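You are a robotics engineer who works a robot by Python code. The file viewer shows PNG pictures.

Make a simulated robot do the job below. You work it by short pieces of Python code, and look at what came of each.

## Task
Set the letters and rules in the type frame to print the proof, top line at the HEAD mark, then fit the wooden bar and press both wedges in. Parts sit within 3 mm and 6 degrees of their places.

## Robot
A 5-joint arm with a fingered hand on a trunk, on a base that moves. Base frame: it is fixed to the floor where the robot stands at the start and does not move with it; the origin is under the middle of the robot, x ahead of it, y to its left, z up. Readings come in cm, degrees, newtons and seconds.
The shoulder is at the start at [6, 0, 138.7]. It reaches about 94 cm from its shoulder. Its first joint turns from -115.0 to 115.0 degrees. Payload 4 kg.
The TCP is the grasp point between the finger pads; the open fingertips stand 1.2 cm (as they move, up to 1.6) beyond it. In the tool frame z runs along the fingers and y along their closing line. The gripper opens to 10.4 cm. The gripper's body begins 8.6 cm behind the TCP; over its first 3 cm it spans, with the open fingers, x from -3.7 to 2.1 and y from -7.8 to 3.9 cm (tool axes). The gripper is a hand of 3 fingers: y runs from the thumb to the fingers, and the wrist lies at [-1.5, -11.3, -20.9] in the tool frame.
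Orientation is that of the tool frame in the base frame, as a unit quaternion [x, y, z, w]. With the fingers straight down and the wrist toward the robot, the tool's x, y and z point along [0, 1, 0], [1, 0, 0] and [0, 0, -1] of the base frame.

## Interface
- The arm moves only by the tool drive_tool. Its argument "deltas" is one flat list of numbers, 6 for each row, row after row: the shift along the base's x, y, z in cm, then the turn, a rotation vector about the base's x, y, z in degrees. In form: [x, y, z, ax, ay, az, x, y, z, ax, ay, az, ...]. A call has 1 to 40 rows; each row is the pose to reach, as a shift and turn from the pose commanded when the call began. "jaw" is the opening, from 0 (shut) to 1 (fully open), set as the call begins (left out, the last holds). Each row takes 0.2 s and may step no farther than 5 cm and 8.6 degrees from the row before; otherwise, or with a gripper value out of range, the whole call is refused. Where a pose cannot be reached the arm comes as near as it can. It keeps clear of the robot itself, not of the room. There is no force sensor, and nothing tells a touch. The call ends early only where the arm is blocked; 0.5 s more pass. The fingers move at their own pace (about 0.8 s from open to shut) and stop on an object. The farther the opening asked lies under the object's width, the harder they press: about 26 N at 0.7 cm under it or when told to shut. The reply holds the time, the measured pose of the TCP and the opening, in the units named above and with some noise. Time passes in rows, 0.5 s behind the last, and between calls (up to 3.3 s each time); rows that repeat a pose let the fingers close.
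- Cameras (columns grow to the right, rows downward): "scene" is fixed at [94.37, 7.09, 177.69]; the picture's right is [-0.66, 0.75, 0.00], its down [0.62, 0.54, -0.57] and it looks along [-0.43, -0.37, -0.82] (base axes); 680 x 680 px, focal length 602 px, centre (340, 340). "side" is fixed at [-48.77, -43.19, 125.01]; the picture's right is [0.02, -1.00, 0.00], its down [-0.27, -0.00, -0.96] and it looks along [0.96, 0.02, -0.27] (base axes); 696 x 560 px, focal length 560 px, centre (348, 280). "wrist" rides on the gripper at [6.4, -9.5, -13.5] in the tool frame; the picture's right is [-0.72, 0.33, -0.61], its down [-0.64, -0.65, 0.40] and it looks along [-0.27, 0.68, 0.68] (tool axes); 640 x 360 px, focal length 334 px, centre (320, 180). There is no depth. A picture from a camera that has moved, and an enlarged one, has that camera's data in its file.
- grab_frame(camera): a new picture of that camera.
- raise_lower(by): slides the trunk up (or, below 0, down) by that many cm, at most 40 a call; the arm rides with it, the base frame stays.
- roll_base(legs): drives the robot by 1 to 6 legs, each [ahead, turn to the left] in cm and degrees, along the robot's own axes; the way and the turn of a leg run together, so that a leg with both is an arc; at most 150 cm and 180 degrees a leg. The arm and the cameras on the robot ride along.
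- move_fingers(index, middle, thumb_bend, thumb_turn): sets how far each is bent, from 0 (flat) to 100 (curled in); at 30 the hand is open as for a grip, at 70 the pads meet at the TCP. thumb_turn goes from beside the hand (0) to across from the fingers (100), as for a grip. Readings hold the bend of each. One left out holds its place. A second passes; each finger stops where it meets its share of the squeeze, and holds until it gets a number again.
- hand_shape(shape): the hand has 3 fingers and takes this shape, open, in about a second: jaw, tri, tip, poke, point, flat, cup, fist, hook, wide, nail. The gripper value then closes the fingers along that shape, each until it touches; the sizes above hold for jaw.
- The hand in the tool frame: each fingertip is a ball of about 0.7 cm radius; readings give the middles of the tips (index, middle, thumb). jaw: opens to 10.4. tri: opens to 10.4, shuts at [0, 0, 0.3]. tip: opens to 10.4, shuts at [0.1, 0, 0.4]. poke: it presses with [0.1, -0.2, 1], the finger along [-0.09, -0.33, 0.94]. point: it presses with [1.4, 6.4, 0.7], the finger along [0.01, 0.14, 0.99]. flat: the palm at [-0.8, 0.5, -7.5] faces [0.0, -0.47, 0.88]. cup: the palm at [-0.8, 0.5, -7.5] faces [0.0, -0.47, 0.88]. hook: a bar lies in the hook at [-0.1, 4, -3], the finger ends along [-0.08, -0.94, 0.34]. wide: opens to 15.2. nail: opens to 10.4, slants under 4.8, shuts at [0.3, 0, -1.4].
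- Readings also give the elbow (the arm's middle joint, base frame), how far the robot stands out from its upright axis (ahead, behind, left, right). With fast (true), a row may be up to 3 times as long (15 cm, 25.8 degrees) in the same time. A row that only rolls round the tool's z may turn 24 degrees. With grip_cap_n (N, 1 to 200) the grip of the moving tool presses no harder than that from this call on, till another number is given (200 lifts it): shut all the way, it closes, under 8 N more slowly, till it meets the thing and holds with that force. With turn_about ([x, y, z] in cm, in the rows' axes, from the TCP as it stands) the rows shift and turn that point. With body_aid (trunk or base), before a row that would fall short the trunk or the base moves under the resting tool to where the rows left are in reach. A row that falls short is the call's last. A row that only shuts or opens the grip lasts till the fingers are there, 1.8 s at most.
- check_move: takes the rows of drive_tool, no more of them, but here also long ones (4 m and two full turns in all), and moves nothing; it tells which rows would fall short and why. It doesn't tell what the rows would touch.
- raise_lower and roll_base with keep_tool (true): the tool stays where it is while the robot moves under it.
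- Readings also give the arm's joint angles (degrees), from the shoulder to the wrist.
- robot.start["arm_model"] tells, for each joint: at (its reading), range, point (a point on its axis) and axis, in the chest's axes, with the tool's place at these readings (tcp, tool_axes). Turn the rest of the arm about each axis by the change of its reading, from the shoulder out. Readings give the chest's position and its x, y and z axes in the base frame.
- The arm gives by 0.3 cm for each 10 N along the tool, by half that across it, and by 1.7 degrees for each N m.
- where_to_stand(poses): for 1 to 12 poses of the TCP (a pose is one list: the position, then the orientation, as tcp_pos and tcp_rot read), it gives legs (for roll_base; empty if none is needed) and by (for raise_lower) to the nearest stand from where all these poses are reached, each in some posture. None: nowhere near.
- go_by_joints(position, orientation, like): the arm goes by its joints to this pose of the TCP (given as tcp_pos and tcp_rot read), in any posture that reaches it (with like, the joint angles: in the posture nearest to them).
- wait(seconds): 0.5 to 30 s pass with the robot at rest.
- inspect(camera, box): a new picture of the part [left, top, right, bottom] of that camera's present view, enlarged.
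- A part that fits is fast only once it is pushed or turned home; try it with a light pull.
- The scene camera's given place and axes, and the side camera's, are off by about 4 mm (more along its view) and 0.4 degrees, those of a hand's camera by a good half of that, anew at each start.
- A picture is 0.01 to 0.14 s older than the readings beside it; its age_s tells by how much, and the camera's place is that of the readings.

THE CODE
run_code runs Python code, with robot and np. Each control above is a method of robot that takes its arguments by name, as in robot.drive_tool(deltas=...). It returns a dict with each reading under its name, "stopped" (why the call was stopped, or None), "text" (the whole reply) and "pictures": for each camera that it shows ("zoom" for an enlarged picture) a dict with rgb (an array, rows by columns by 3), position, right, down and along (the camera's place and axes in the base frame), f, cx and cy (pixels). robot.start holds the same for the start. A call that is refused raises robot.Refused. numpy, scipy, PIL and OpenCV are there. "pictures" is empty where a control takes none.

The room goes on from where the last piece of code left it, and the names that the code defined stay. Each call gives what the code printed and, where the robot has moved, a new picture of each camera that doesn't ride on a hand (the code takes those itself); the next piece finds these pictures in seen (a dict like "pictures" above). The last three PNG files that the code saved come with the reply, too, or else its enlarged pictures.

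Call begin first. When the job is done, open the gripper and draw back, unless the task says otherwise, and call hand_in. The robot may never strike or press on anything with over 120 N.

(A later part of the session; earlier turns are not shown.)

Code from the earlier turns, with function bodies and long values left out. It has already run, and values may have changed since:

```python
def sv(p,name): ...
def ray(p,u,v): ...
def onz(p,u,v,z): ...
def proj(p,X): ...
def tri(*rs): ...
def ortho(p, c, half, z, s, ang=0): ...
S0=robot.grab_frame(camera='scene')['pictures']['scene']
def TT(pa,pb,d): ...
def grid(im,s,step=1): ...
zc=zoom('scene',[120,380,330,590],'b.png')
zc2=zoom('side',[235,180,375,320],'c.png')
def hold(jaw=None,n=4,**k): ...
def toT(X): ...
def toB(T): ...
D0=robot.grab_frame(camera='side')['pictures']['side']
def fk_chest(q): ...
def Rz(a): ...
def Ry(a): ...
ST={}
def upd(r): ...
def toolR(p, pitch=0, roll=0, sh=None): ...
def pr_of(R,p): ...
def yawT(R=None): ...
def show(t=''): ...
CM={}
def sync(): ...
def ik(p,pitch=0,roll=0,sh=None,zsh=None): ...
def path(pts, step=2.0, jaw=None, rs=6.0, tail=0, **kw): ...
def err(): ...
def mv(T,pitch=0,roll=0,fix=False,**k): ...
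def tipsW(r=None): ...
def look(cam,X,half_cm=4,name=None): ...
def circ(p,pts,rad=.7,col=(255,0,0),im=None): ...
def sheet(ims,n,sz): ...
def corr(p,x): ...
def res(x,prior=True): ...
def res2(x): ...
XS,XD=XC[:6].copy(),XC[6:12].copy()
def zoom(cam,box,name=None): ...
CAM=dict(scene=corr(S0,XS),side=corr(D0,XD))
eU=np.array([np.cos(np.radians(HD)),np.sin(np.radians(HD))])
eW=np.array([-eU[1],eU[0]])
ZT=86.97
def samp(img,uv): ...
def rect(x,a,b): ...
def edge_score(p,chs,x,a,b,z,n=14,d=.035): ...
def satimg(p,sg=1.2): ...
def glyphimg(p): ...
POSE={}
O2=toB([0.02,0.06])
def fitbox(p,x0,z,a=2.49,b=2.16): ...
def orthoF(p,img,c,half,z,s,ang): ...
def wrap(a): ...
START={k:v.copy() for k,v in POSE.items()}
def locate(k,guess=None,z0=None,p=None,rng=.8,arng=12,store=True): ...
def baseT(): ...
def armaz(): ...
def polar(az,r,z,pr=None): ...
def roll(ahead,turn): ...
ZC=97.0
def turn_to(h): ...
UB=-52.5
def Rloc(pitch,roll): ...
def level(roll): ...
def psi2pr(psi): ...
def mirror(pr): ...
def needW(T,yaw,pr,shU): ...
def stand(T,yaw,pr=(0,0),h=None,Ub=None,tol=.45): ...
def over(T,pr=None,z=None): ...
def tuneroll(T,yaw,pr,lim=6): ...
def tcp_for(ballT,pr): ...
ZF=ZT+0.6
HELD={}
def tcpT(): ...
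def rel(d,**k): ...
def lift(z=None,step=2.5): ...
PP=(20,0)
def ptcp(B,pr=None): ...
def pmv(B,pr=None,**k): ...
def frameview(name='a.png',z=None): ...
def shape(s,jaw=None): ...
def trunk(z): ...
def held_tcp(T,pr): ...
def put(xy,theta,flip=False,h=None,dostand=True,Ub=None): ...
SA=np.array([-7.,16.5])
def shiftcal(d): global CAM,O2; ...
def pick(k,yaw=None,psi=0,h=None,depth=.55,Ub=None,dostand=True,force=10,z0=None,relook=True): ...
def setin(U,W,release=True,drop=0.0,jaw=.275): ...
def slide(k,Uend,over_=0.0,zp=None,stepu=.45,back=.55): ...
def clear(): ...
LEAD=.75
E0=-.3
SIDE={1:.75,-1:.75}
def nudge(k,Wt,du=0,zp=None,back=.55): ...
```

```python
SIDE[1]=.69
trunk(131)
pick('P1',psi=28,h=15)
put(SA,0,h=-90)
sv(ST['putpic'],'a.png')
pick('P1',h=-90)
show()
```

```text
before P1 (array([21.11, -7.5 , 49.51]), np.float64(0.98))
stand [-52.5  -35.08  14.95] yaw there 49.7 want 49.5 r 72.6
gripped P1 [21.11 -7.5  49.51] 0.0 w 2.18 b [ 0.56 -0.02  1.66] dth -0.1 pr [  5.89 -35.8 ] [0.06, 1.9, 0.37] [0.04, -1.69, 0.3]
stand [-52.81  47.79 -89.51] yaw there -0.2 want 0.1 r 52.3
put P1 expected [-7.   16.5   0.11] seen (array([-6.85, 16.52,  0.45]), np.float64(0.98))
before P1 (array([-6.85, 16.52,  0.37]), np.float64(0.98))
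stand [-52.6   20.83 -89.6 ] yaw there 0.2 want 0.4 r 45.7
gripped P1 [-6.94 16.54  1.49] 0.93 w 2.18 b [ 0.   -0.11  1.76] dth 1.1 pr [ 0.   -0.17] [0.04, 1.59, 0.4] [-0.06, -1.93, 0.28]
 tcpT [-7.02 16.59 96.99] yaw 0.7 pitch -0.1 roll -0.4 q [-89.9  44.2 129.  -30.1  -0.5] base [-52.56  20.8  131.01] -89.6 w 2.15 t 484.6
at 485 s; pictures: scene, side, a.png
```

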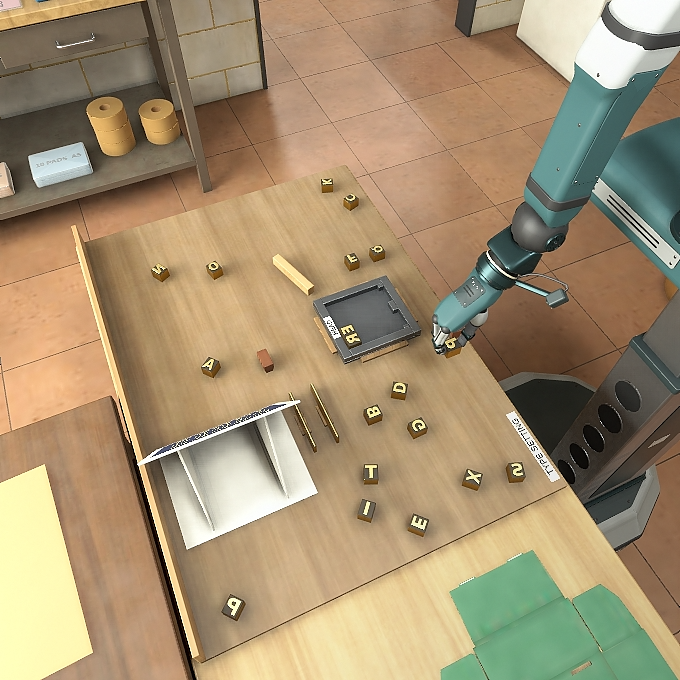

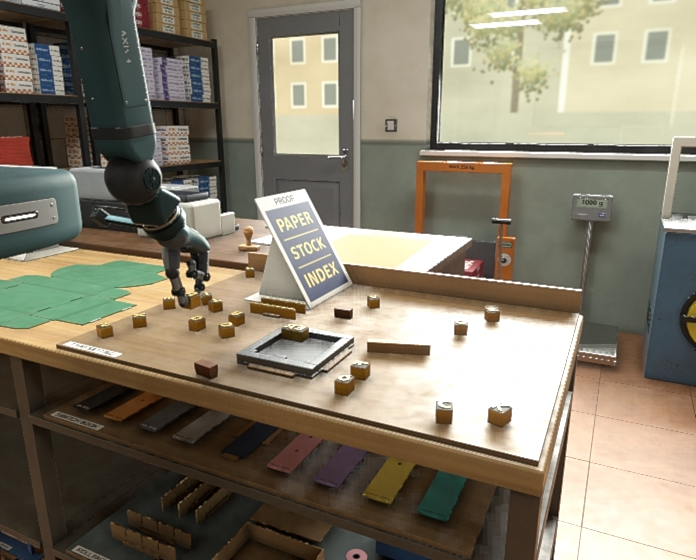

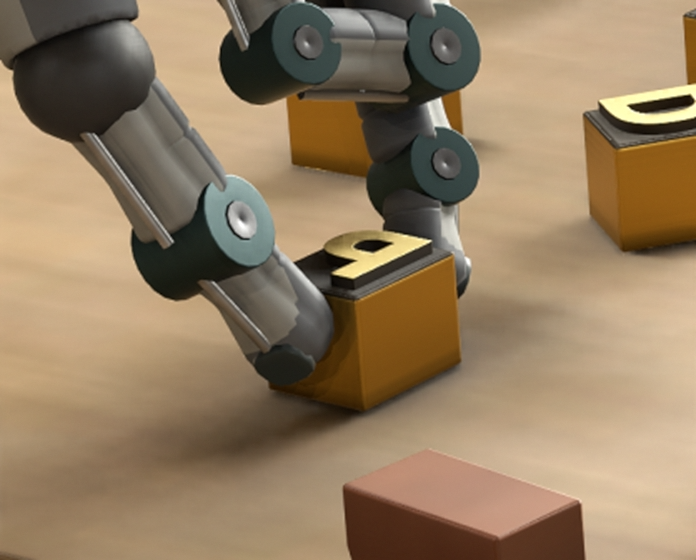

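```python
setin(2.3,0.0,drop=.03)
slide('P1',4.85,over_=.25)
if POSE['P1'][1]<-.06: nudge('P1',0.03)
clear(); frameview()
pick('A',40,psi=30,h=5)
put(SA,10,flip=True,h=-90)
sv(ST['putpic'],'b.png')
```

```text
stand [-52.49   5.86 -89.53] yaw there -1.4 want -1.1 r 54.7
 hover [ 2.39  0.04 -0.95] 0.98
 hover [ 2.33 -0.02  0.51] 0.98
 mid [2.37 0.07 0.6 ] 0.98
 down [2.26 0.03 0.63] 0.98 [ 0.1   0.2  -0.03]
 set P1 (array([2.27, 0.03, 0.31]), np.float64(0.98))
  push 0.72 -0.22 [ 2.82 -0.01  1.09] 0.98
  push 1.27 -0.24 [3.18 0.01 0.26] 0.98
  push 1.63 -0.24 [ 3.47  0.   -0.59] 0.98
  push 1.92 -0.34 [ 3.97 -0.01 -0.79] 0.98
  push 2.42 -0.35 [ 4.48  0.01 -1.08] 0.98
  push 2.85 -0.34 [ 4.83 -0.   -0.44] 0.98
 slid P1 (array([ 4.85, -0.02,  0.57]), np.float64(0.98))
before A (array([  29.59,   -1.33, -139.87]), np.float64(0.97))
stand [-52.35 -14.55   5.03] yaw there 40.3 want 40.1 r 77.0
gripped A [  29.59   -1.33 -139.87] 0.0 w 2.18 b [ 0.61 -0.02  1.63] dth 179.9 pr [  6.96 -38.6 ] [0.06, 1.79, 0.41] [-0.02, -1.69, 0.31]
stand [-52.48  37.97 -89.8 ] yaw there -170.1 want -169.9 r 48.0
put A expected [-7.   16.5   9.66] seen (array([-6.89, 16.43,  8.78]), np.float64(0.97))
at 584 s; pictures: scene, side, a.png, b.png
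```

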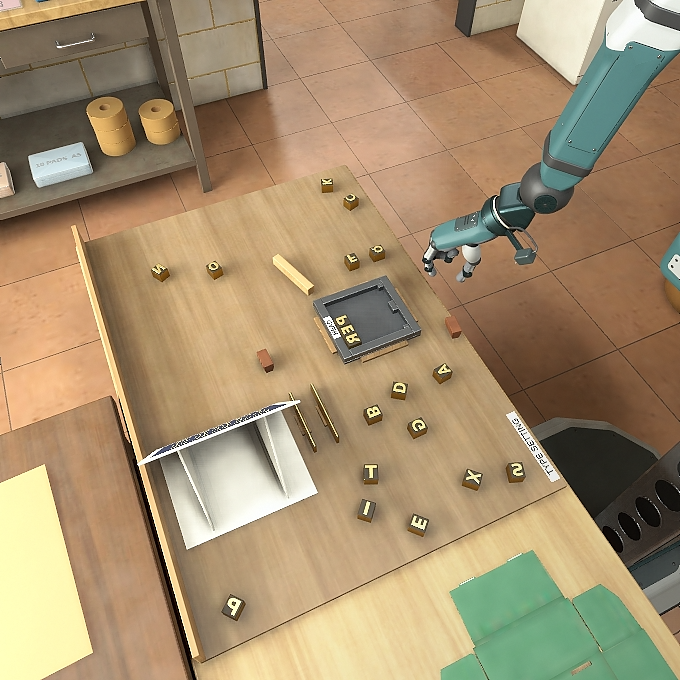

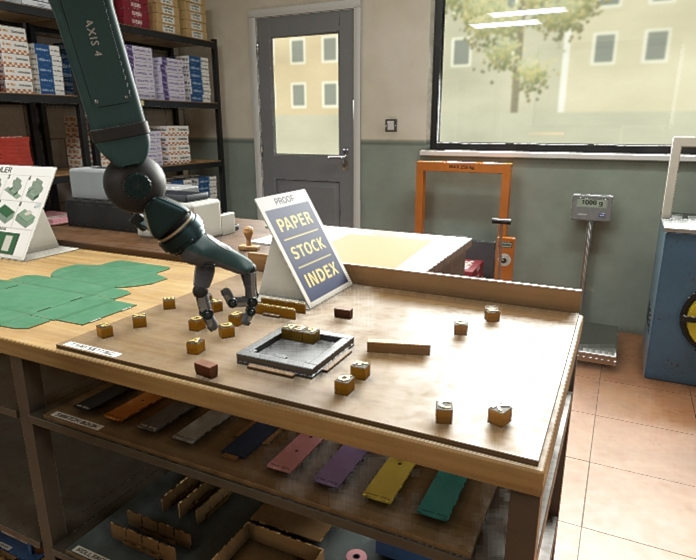

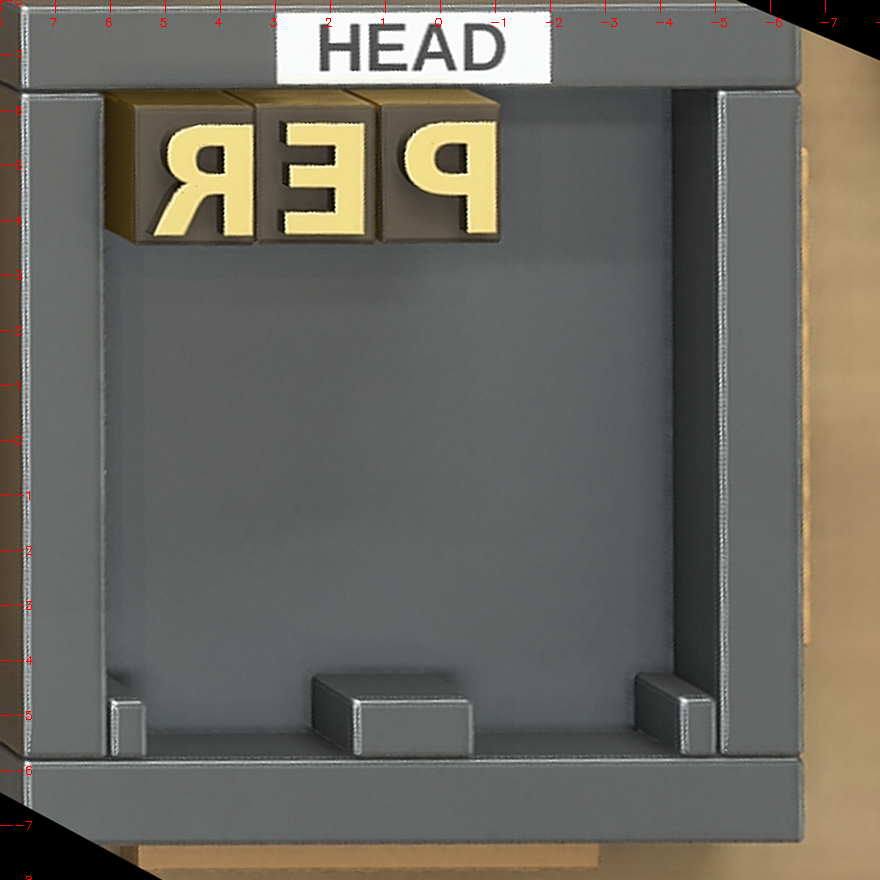

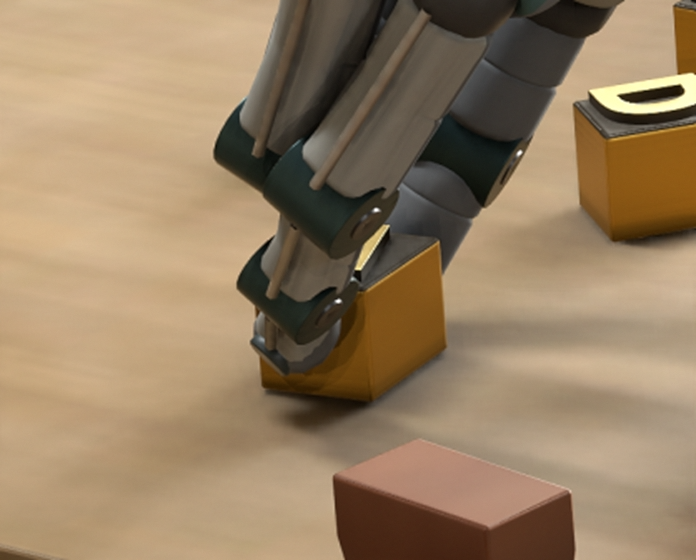

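```python
for k,(a,b) in dict(topnear=((583,67),(146,76)),topfar=((59,272),(348,37)),baseL=((640,365),(104,477))).items():
    X,e=tri(ray(corr(zc,XS),*a),ray(corr(zc2,XD),*b)); print(k,toT(X),e)
print('foot',toT(onz(corr(zc2,XD),360,519,ZT)),'support',toT(onz(corr(zc,XS),545,383,ZT+.2)),toT(onz(corr(zc,XS),305,488,ZT+.2)))
_t=np.linspace(0,1,50)
card=np.array([[u,10.3+(22.9-10.3)*t,87+23*t] for u in np.linspace(21.2,42.3,40) for t in _t])
sup=np.array([[u,(10.3+12.6*t*.78)*(1-s)+s*(25.8+(20.1-25.8)*t),87+23*.78*t] for u in (24.9,38.8) for t in _t[::2] for s in np.linspace(0,1,12)])
from scipy.spatial import cKDTree
STAND=cKDTree(np.vstack([card,sup]))
HS=np.array([[0,1.9,.35,.8],[.1,3,-1,.9],[.3,3.7,-3.4,1],[.5,3.3,-5.7,1],[.8,2.8,-8,1.2],[-1.2,3.4,-3.1,1],[-1.4,3.1,-5.7,1],[-1.6,2.8,-8.5,1.2],[-.8,0,-11,3.3],[-1.2,-4,-13,4.3],[-1.5,-8,-17,5],[-1.5,-11.3,-21,6],[6.4,-9.5,-13.5,3],[0,-2,.3,.9],[0,-2.8,-1.7,1],[.3,-4,-5,1.6],[0,0,1.2,1.8]])
def standgap(x,R):
    d,_=STAND.query(toT(x+HS[:,:3]@R.T)); return (d-HS[:,3]).min()
_path0=path; GAP=[1.5]
def path(pts,**k):
    p=CM['p'].copy(); pr=CM['pr'].copy()
    for q,pi,ro in pts:
        q=np.asarray(q,float); e=np.array([pi,ro],float)
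        if max(toT(p)[0],toT(q)[0])>0:
            for t in np.linspace(0,1,int(np.linalg.norm(q-p)/1.5+np.abs(e-pr).sum()/10)+2):
                x=p+(q-p)*t; g=standgap(x,toolR(x,*(pr+(e-pr)*t)))
                if g<GAP[0]: raise RuntimeError(('too near the proof stand',toT(x),g))
        p=q; pr=e
    return _path0(pts,**k)
def over(T,pr=None,z=None):
    s=toT(ST['sh']); d=np.array(T[:2])-s; az,r=np.degrees(np.arctan2(d[1],d[0])),np.linalg.norm(d); z=ZC if z is None else z
    a0,r0=armaz()
    if r0>60 and abs(az-a0)>3: polar(a0,56,max(z,CM['p'][2])); r0=56
    if r>60 and abs(az-a0)>3: polar(az,min(r0,56),z,pr)
    polar(az,r,z,pr)
pick('A',h=-90)
setin(2.3,-2.24,drop=.03)
slide('A',4.85,over_=.25)
if POSE['A'][1]<-2.26: nudge('A',-2.19)
clear(); frameview()
```

```text
topnear [ 21.23  22.84 109.96] [0.01, 0.01]
topfar [ 42.2   22.81 109.86] [0.04, 0.04]
baseL [21.24 26.97 87.11] [0.02, 0.02]
foot [21.5  10.44 86.97] support [25.75 25.94 87.17] [37.73 26.05 87.17]
before A (array([-6.89, 16.43,  8.74]), np.float64(0.97))
stand [-52.49  13.75 -89.88] yaw there 8.9 want 8.7 r 46.4
gripped A [-6.68 16.47  9.45] 0.92 w 2.32 b [-0.01  0.2   1.76] dth 1.1 pr [0.   0.19] [0.09, 1.83, 0.28] [0.02, -1.66, 0.32]
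stand [-52.4    3.   -89.89] yaw there -0.8 want -1.1 r 54.7
Traceback (most recent call last):
  File "code36", line 31, in <module>
    setin(2.3,-2.24,drop=.03)
    ~~~~~^^^^^^^^^^^^^^^^^^^^
  File "code31", line 33, in setin
    if abs(ST['r']['grip_width']-HELD['w'])>.25: raise RuntimeError('lost it?')
                                                 ^^^^^^^^^^^^^^^^^^^^^^^^^^^^^^
RuntimeError: lost it?
at 602 s; pictures: scene, side, 604_zoom.png, 613_zoom.png
```

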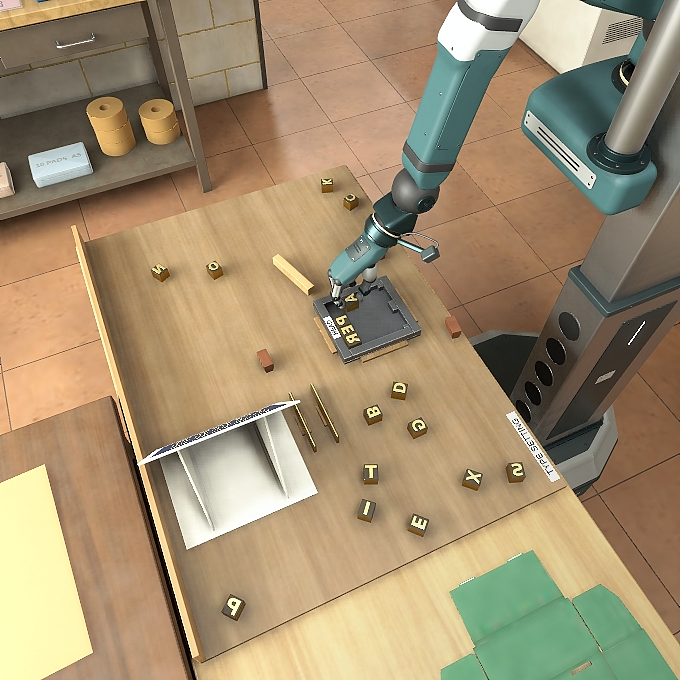

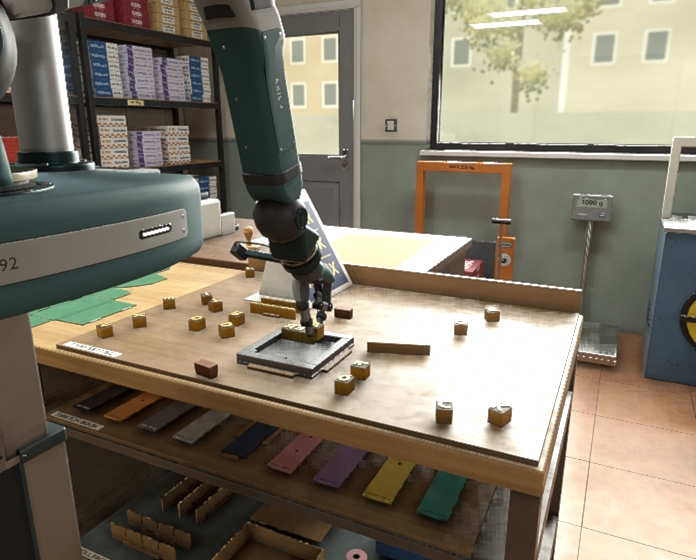

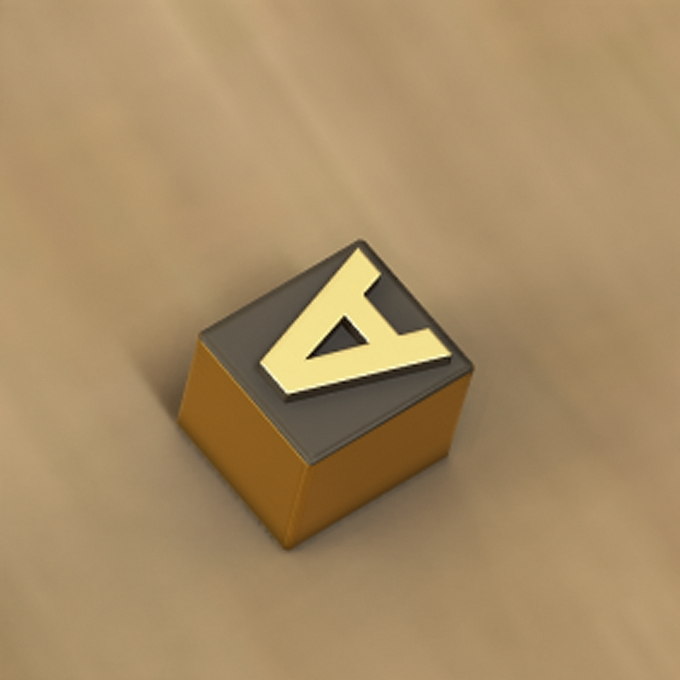

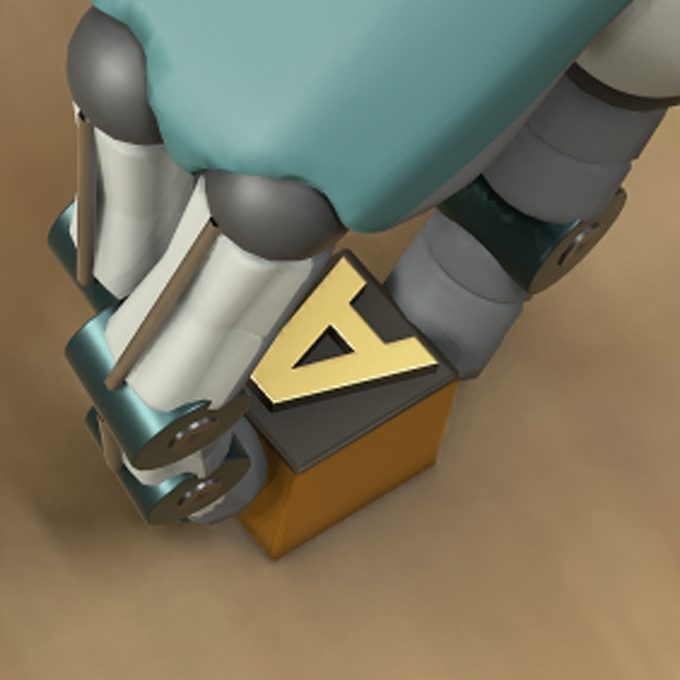

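```python
print(ST['r']['grip_width'],ST['r']['fingertips'],locate('A',[2.3,-2.24,0],z0=ZF+2.5,store=False))
def chk():
    if ST['r']['grip_width']<HELD['w']-.55: raise RuntimeError(('lost it?',ST['r']['grip_width']))
def put(xy,theta,flip=False,h=None,dostand=True,Ub=None):
    k=HELD['k']; pr=mirror(HELD['pr']) if flip else HELD['pr']; yaw=wrap(theta-HELD['dth'])
    if dostand: stand(xy,yaw,pr,h,Ub)
    over(xy); chk()
    if flip: mv(tcpT(),*pr,rs=6)
    T=held_tcp([xy[0],xy[1],ZT],pr)
    mv(T+[0,0,1.5],*pr,fix=True); chk()
    mv(T+[0,0,0.02],*pr,step=.4,tail=1)
    th=wrap(yawT(CM['R'])+HELD['dth']); ST['putpic']=look('side',ST['p'],6)
    upd(hold(.33,4)); lift()
    if flip: mv(tcpT(),0,0,rs=7)
    POSE[k]=np.array([xy[0],xy[1],th]); a,r=armaz(); polar(max(a-18,baseT()[2]-108),min(r,58),ZC,(0,0))
    print('put',k,'expected',POSE[k].copy(),'seen',locate(k,rng=1.0,arng=15))
def setin(U,W,release=True,drop=0.03,jaw=.275,dostand=True):
    k=HELD['k']; tgt=np.array([U,W,0.])
    if dostand: stand(tgt,-HELD['dth'],h=-90); over(tgt,(0,0))
    pr=tuneroll(tgt,-HELD['dth'],(0,0))
    T=held_tcp([U,W,ZF],pr); hv=2.5
    mv(T+[0,0,hv],*pr,fix=True); chk()
    for it in range(3):
        x,s=locate(k,tgt,z0=ZF+hv,store=False); print(' hover',x,s)
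        if s<.7 or np.linalg.norm(x[:2]-tgt[:2])>.8 or abs(x[2])>5: raise RuntimeError('check the held letter')
        if np.linalg.norm(x[:2]-tgt[:2])<.06 and abs(x[2])<1: break
        c=tcpT()+np.r_[tgt[:2]-x[:2],0]; pr=tuneroll(c,yawT(CM['R'])-x[2]*.7,pr); mv(c,*pr,tail=1)
    rel([0,0,-hv+1.4],step=.5,tail=1); x,s=locate(k,tgt,z0=ZF+1.4,store=False); print(' mid',x,s)
    if s>.75 and np.linalg.norm(x[:2]-tgt[:2])>.04: rel(np.r_[tgt[:2]-x[:2],0],tail=1)
    rel([0,0,-1.4+drop],step=.3,tail=1); x,s=locate(k,tgt,z0=ZF+drop,store=False); print(' down',x,s,err()[0])
    if s>.7 and (np.linalg.norm(x[:2]-tgt[:2])>.3 or abs(x[2])>4): raise RuntimeError('not seated')
    if release:
        upd(hold(jaw,4)); lift(93.5); POSE[k]=tgt; print(' set',k,locate(k,z0=ZF))
setin(2.25,-2.24,dostand=False)
slide('A',4.85,over_=.25)
if POSE['A'][1]<-2.27: nudge('A',-2.19)
clear(); frameview()
```

```text
1.98 [[0.08, 1.83, 0.46], [-0.87, -0.33, -5.88], [-0.04, -1.67, 0.27]] (array([ 2.27, -2.23,  1.43]), np.float64(0.97))
 hover [ 2.24 -2.31  1.37] 0.96
 hover [ 2.2  -2.25  0.44] 0.96
 mid [ 2.18 -2.17  0.46] 0.97
 down [ 2.23 -2.29 -2.84] 0.97 [-0.01  0.02  0.  ]
 set A (array([ 2.25, -2.34, -2.71]), np.float64(0.96))
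  push 0.69 -0.57 [ 2.79 -2.33  1.13] 0.96
  push 1.24 -0.2 [ 3.44 -2.33 -0.97] 0.97
  push 1.89 -0.38 [ 4.46 -2.33  2.  ] 0.97
  push 2.85 -0.13 [ 4.86 -2.32  0.24] 0.96
 slid A (array([ 4.86, -2.33,  0.2 ]), np.float64(0.97))
  nudge -4.29 [ 4.86 -2.32  0.21] 0.96 lead 0.89
  nudge -4.16 [ 4.86 -2.27  0.28] 0.96 lead 0.82
  nudge -4.08 [ 4.79 -2.14 -0.59] 0.96 lead 0.87
 nudged A (array([ 4.79, -2.14, -0.58]), np.float64(0.97))
at 640 s; pictures: scene, side, a.png
```

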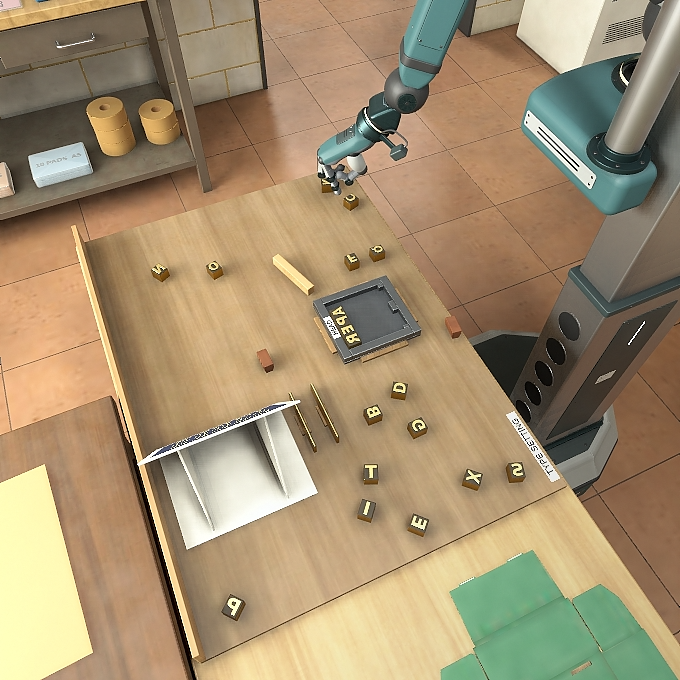

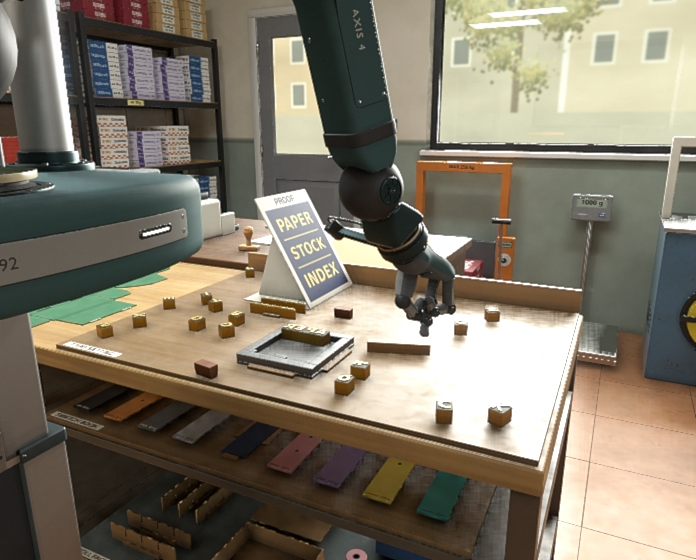

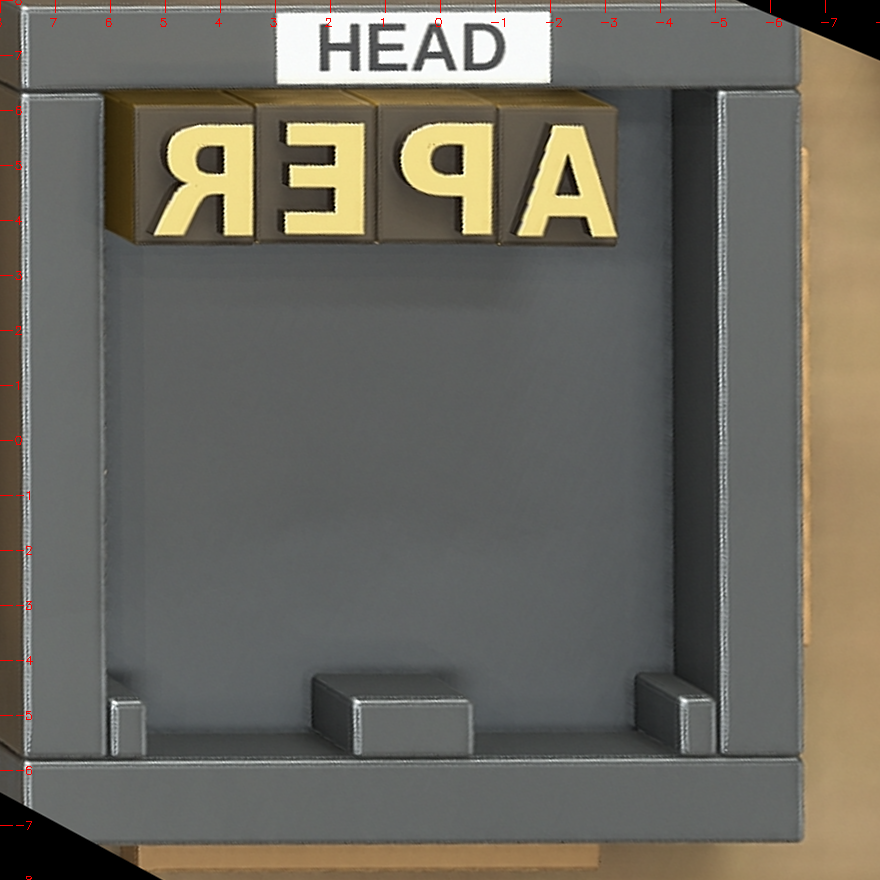

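```python
x,s=locate('P2'); pr=psi2pr(35); yaw=wrap(x[2]+180)
for Ub in (-52.5,-50.5,-49):
    Ws,az,r=needW(x,yaw,pr,Ub+6); T=toB([x[0],x[1],88.7]); sh=toB([Ub+6,Ws])
    print(Ub,Ws,az,r,ik(T,*pr,sh=sh,zsh=118),ik(T+[0,0,8],*pr,sh=sh,zsh=118)['D'],standgap(T,toolR(T,*pr,sh=sh)))
Ws,az,r=needW(x,yaw,pr,-49+6)
shape('tip',.37)
Wl=needW(x,yaw,pr,UB+6)[0]
turn_to(-90); roll(-(Ws-baseT()[1]),0); turn_to(0); polar(0,54,ZC); trunk(131); show()
```

```text
-52.5 28.703277434379217 7.028178198311309 85.37590520013752 {'ok': False, 'D': np.float64(71.29567863566591)} 70.53591724545157 8.748379855328583
-50.5 28.949845050107633 7.028178198311309 83.3607636197204 {'ok': True, 'D': np.float64(69.30417471807017), 'q2': np.float64(85.65420955812927), 'q4': np.float64(25.94998068654874), 'q6': np.float64(21.116857502977027), 'az': np.float64(-18.121821801688693)} 68.52233550375993 8.748379855328583
-49 29.134770761903948 7.028178198311309 81.84940743440757 {'ok': True, 'D': np.float64(67.81146332654981), 'q2': np.float64(78.81743021298342), 'q4': np.float64(39.70527506929065), 'q6': np.float64(14.19834246538096), 'az': np.float64(-18.121821801688693)} 67.01221073823078 8.748379855328583
 tcpT [ 7.53 29.4  97.08] yaw -1.7 pitch -0.1 roll 0.1 q [  1.4  48.8 112.9 -18.7   0.1] base [-52.53  29.46 130.91] -0.2 w 3.88 t 654.8
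at 655 s; pictures: scene, side, 675_zoom.png
```

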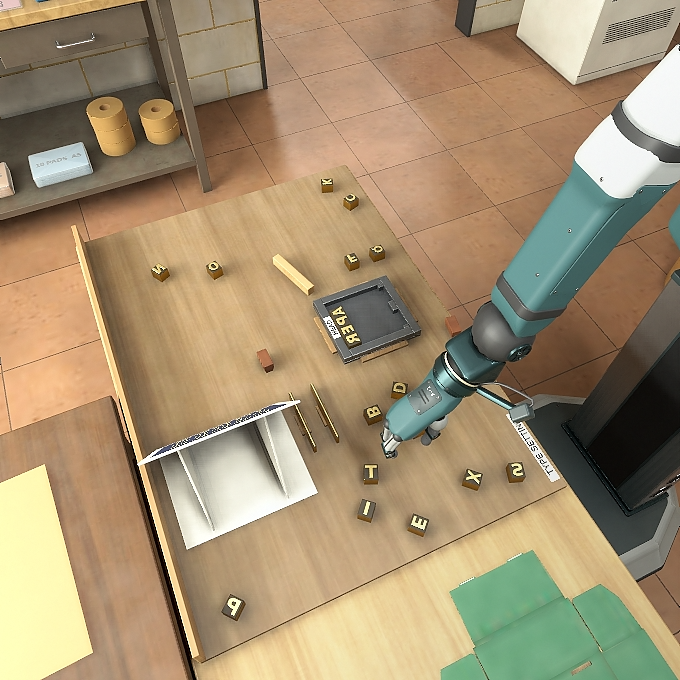

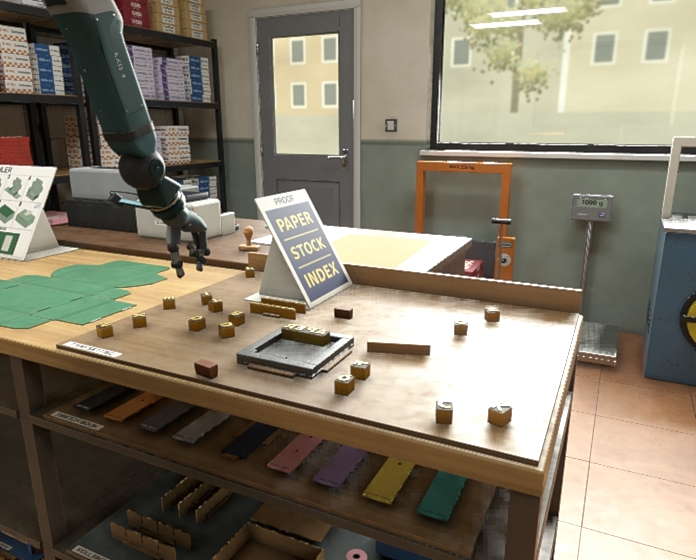

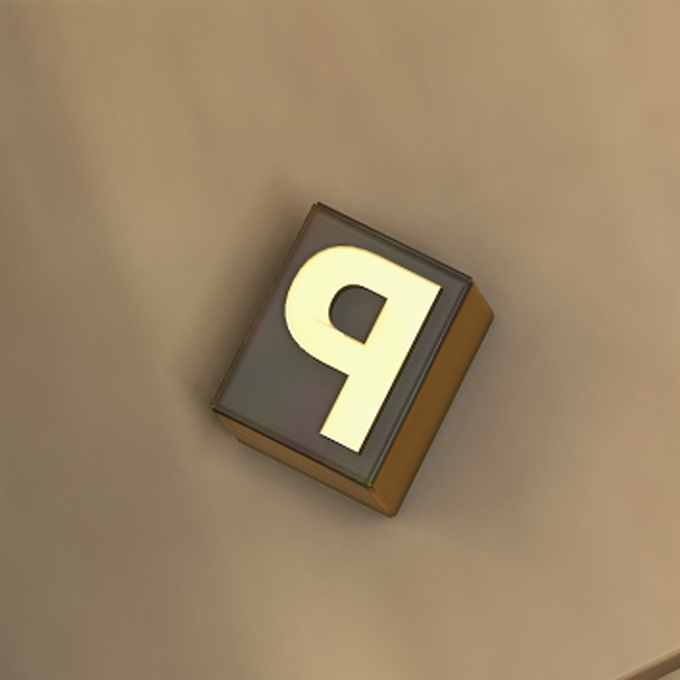

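```python
def audit(keys):
    for k in keys:
        x,s=locate(k,store=False); d=x-START[k]; d[2]=wrap(d[2]); print(k,np.round(d,2),s,end=' | ')
    print()
audit(['F','Q','C','K','B','G','D','S','X'])
def trunk(z):
    dz=z-ST['c'][2]
    if abs(dz)>1:
        z0=CM['p'][2]
        if dz<0: rel([0,0,-dz],step=3)
        upd(robot.raise_lower(by=float(dz))); sync()
        rel([0,0,z0-CM['p'][2]],step=3)
roll(3.5,0); trunk(119); show()
pick('P2',42,psi=35,dostand=False)
show()
a,r=armaz(); polar(a,54,ZC); roll(-3.5,0); trunk(131); show(); chk()
sv(look('side',ST['p'],6),'a.png')
```

```text
F [-0.01 -0.   -0.05] 0.97 | Q [ 0. -0.  0.] 0.95 | C [ 0.   -0.   -0.32] 0.96 | K [ 0.   -0.   -0.01] 0.96 | B [ 0.    0.01 -0.03] 0.74 | G [  0.92   0.65 -12.  ] 0.0 | D [0.01 0.01 0.16] 0.25 | S [ 0.    0.   -0.04] 0.97 | X [ 0.   -0.    0.03] 0.96 | 
 tcpT [11.16 29.31 96.93] yaw -1.8 pitch -0.1 roll 0.0 q [  1.6  31.7 116.7  -5.4   0. ] base [-48.91  29.54 119.34] -0.2 w 3.88 t 659.6
before P2 (array([  38.41,   37.69, -137.97]), np.float64(0.98))
gripped P2 [  38.41   37.69 -137.97] 0.28 w 2.1 b [ 0.76 -0.02  1.56] dth 179.9 pr [ 10.47 -46.26] [0.13, 1.64, 0.35] [0.01, -1.84, 0.38]
 tcpT [38.15 37.63 97.02] yaw 42.3 pitch 10.5 roll -46.3 q [ -7.1  69.3  47.   16.2 -46.2] base [-48.89  29.55 119.34] -0.2 w 2.09 t 672.7
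 tcpT [ 6.95 34.83 97.31] yaw 42.6 pitch 10.6 roll -46.2 q [ -7.6  50.1 119.  -36.7 -46.1] base [-52.38  29.5  131.01] -0.2 w 2.07 t 679.3
at 679 s; pictures: scene, side, a.png
```

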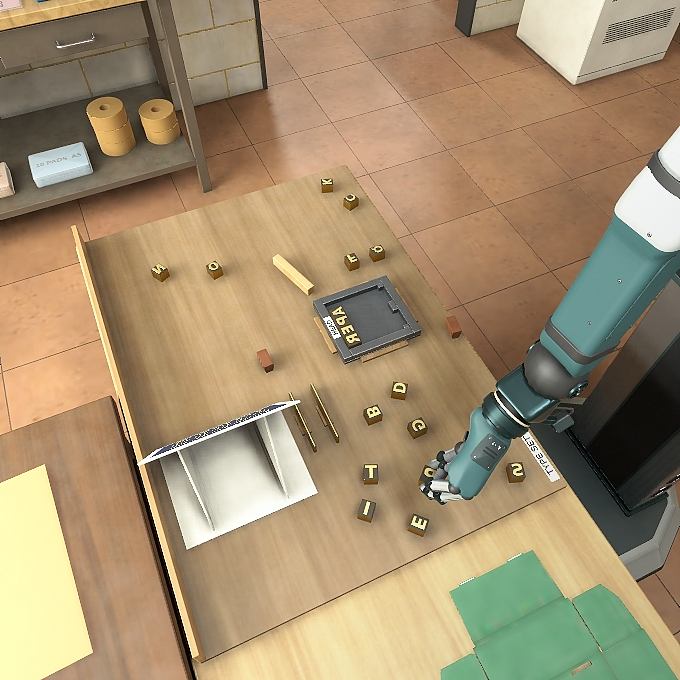

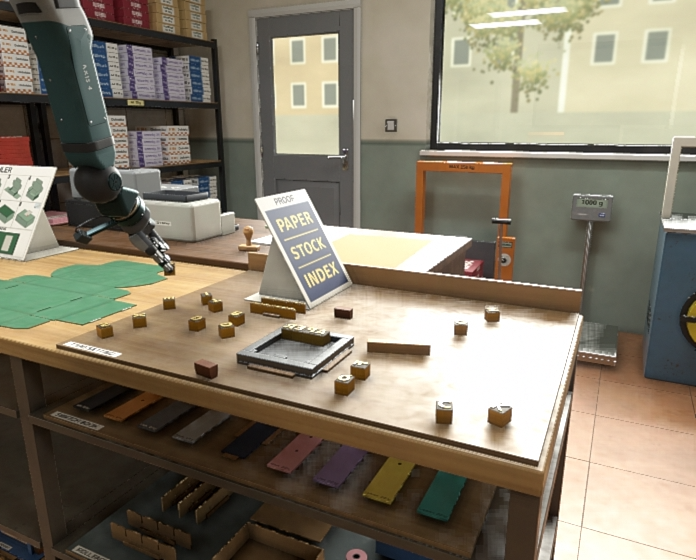

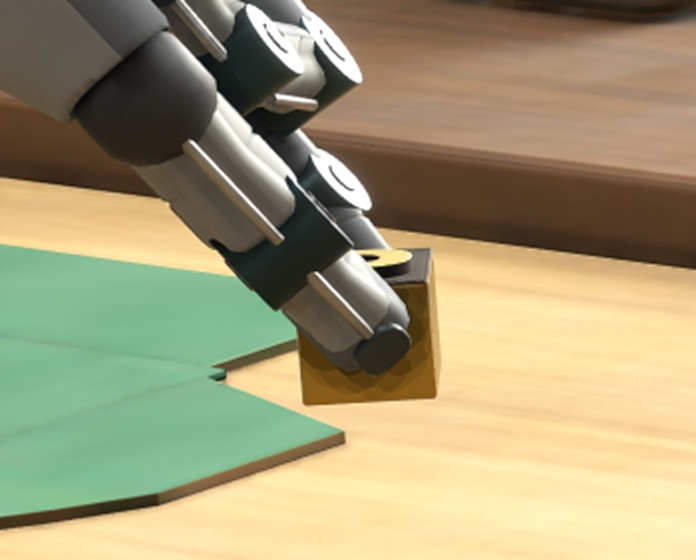

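```python
pr=mirror(HELD['pr'])
for th in (10,15,20,25):
    Ws,az,r=needW(SA,th-HELD['dth'],pr,-52.5); print(th,az,r,ik(toB([*SA,88.7]),*pr,sh=toB([-52.5,Ws])))
put(np.array([-8.,16.5]),15,flip=True,h=-90)
sv(ST['putpic'],'b.png')
pick('P2',h=-90)
setin(2.2,-4.43)
clear(); frameview()
```

```text
10 -25.131314212362014 49.55551280801998 {'ok': True, 'D': np.float64(68.76556982959777), 'q2': np.float64(93.88066666445124), 'q4': np.float64(32.037641733264024), 'q6': np.float64(101.54190418737804), 'az': np.float64(-50.28131421236203)}
15 -20.131314212362014 47.91205902344675 {'ok': True, 'D': np.float64(67.22609854373573), 'q2': np.float64(88.49922063698631), 'q4': np.float64(43.50395958736004), 'q6': np.float64(95.45703236074695), 'az': np.float64(-45.28131421236202)}
20 -15.131314212362016 46.729461752818665 {'ok': True, 'D': np.float64(66.12142194532774), 'q2': np.float64(85.71064916284527), 'q4': np.float64(49.65795913075257), 'q6': np.float64(92.09160429149546), 'az': np.float64(-40.28131421236202)}
25 -10.131314212362014 45.953293567169275 {'ok': True, 'D': np.float64(65.39787635940553), 'q2': np.float64(84.13771595354945), 'q4': np.float64(53.20520385403751), 'q6': np.float64(90.11729277750635), 'az': np.float64(-35.28131421236201)}
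stand [-52.44  37.22 -90.04] yaw there -164.9 want -164.9 r 46.8
put P2 expected [-8.   16.5  14.83] seen (array([-7.91, 16.54, 14.22]), np.float64(0.97))
before P2 (array([-7.91, 16.54, 14.28]), np.float64(0.97))
stand [-52.39   9.56 -90.15] yaw there 14.4 want 14.3 r 46.4
gripped P2 [-7.91 16.54 14.28] 0.44 w 2.08 b [-0.02 -0.02  1.76] dth -0.0 pr [0.   0.12] [0.06, 1.65, 0.4] [-0.02, -1.97, 0.36]
stand [-52.43  -0.12 -90.16] yaw there 0.2 want 0.0 r 54.7
 hover [ 2.14 -4.25  1.04] 0.96
 hover [ 2.18 -4.52 -0.08] 0.96
 hover [ 2.22 -4.42  0.08] 0.96
 mid [ 2.14 -4.31 -0.07] 0.96
 down [ 2.18 -4.5   0.16] 0.97 [-0.06  0.09  0.08]
 set P2 (array([ 2.17, -4.53,  0.33]), np.float64(0.97))
at 747 s; pictures: scene, side, b.png, a.png
```

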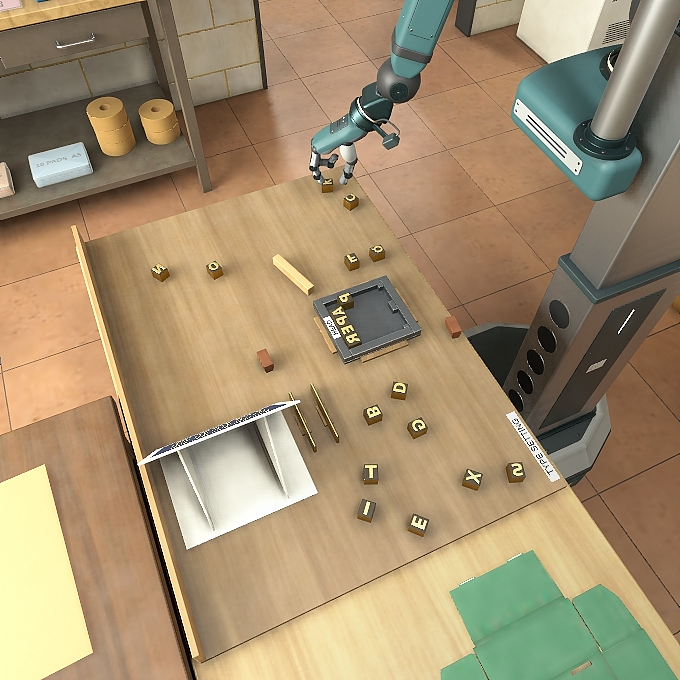

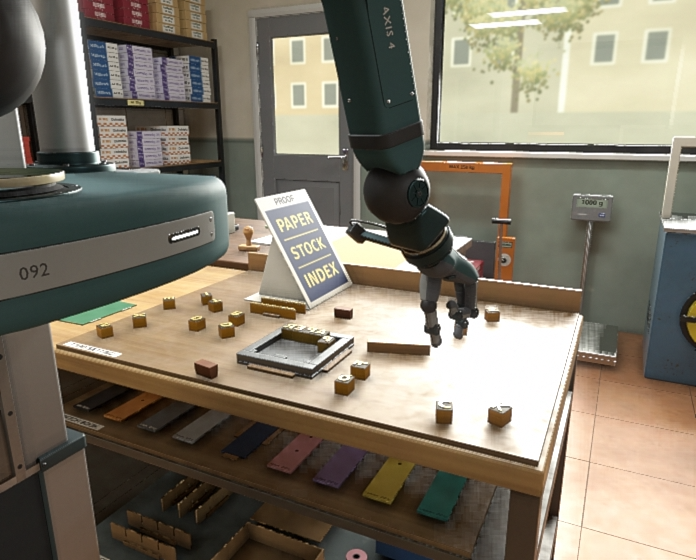

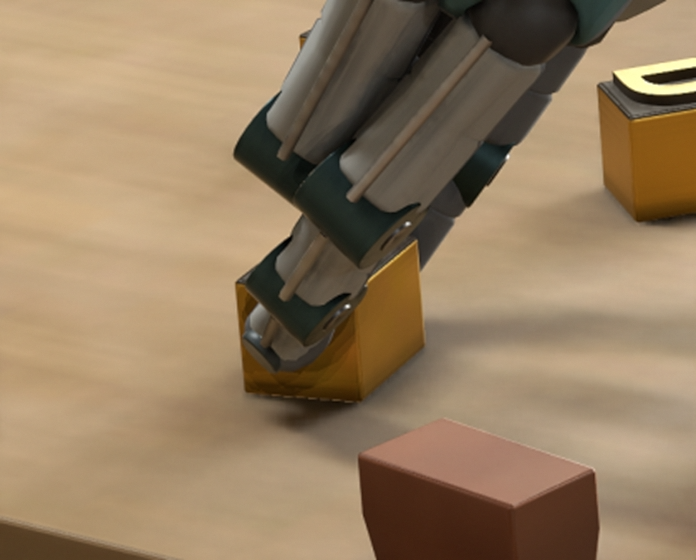

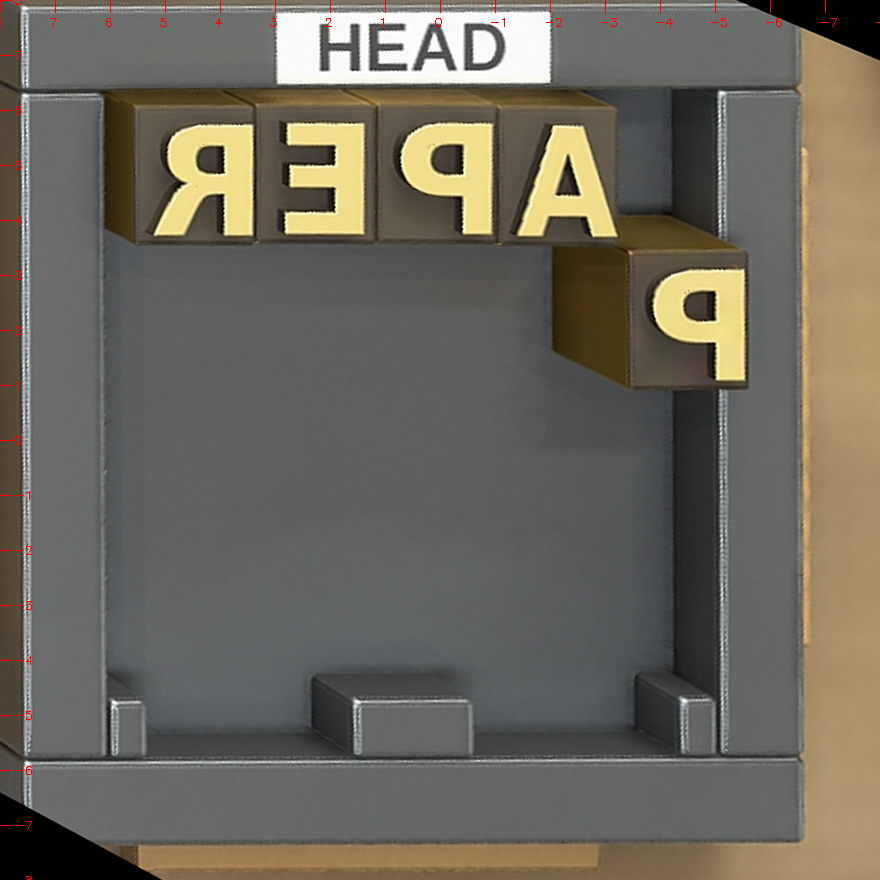

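```python
def slide(k,Uend,over_=0.0,zp=None,stepu=.45,back=.55,quiet=False):
    zp=ZF+1.05 if zp is None else zp
    cl=lambda w:float(np.clip(w,-4.95,4.65))
    shape('poke'); x,s=locate(k,z0=ZF); u=x[0]-1.25-LEAD-.12
    w=cl(x[1]+E0+np.clip(x[2]*.1,-.45,.45))
    pmv([u-back+.12,w,max(92.0,zp+2.5)],fix=True); pmv([u-back+.12,w,zp],step=.7); ns=0
    for it in range(14):
        if x[0]>Uend-.07: break
        du=min(stepu,Uend-x[0]); un=min(u+du,x[0]+du-1.25-LEAD+.2)
        wn=cl(x[1]+E0+np.clip(x[2]*.11,-.5,.5)-1.25*np.sin(np.radians(x[2])))
        pts=[]
        if abs(wn-w)>.12: pts+=[[u-.22,w,zp],[u-.22,wn,zp]]; w=wn
        pts+=[[un,w,zp]]
        path([(toB(ptcp(b)),*PP) for b in pts],step=.15); u=un
        y,s=locate(k,z0=ZF,rng=.8)
        if not quiet: print('  push',round(u,2),round(w-y[1],2),y,s,'lead %.2f'%(y[0]-1.25-u))
        if s<.7: raise RuntimeError('lost sight')
        ns=ns+1 if y[0]-x[0]<du*.3 else 0; x=y
        if ns>=2: print('  stuck'); break
    if over_>0 and x[0]>Uend-.3:
        w2=cl(x[1]+E0*.7)
        path([(toB(ptcp(b)),*PP) for b in ([u-.25,w,zp],[u-.25,w2,zp],[Uend-1.25-LEAD+over_,w2,zp])],step=.15); w=w2
        u=Uend-1.25-LEAD
    pmv([u-.45,w,zp],step=.3); lift(93.5); print(' slid',k,locate(k,z0=ZF))
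over([0,-4.5],PP); slide('P2',4.85,over_=.22)
clear(); frameview()
for k in ('P2','A','P1','E1','R'): print(k,locate(k,z0=ZF))
```

```text
push 0.5 -0.29 [ 2.65 -4.5  -0.53] 0.97 lead 0.90
  push 0.95 -0.27 [ 3.02 -4.52 -0.04] 0.97 lead 0.82
  push 1.4 -0.28 [ 3.58 -4.51 -0.16] 0.97 lead 0.93
  push 1.85 -0.27 [ 3.96 -4.52  0.17] 0.97 lead 0.86
  push 2.3 -0.28 [ 4.41 -4.51 -0.03] 0.97 lead 0.86
  push 2.74 -0.29 [ 4.75 -4.5  -0.21] 0.97 lead 0.77
  push 2.83 -0.28 [ 4.87 -4.51  0.35] 0.97 lead 0.78
 slid P2 (array([ 4.87, -4.51,  0.34]), np.float64(0.97))
P2 (array([ 4.87, -4.51,  0.31]), np.float64(0.97))
A (array([ 4.79, -2.14, -0.45]), np.float64(0.97))
P1 (array([ 4.83,  0.05, -0.07]), np.float64(0.98))
E1 (array([ 4.83,  2.27, -0.4 ]), np.float64(0.97))
R (array([ 4.81,  4.46, -0.03]), np.float64(0.97))
at 770 s; pictures: scene, side, a.png
```

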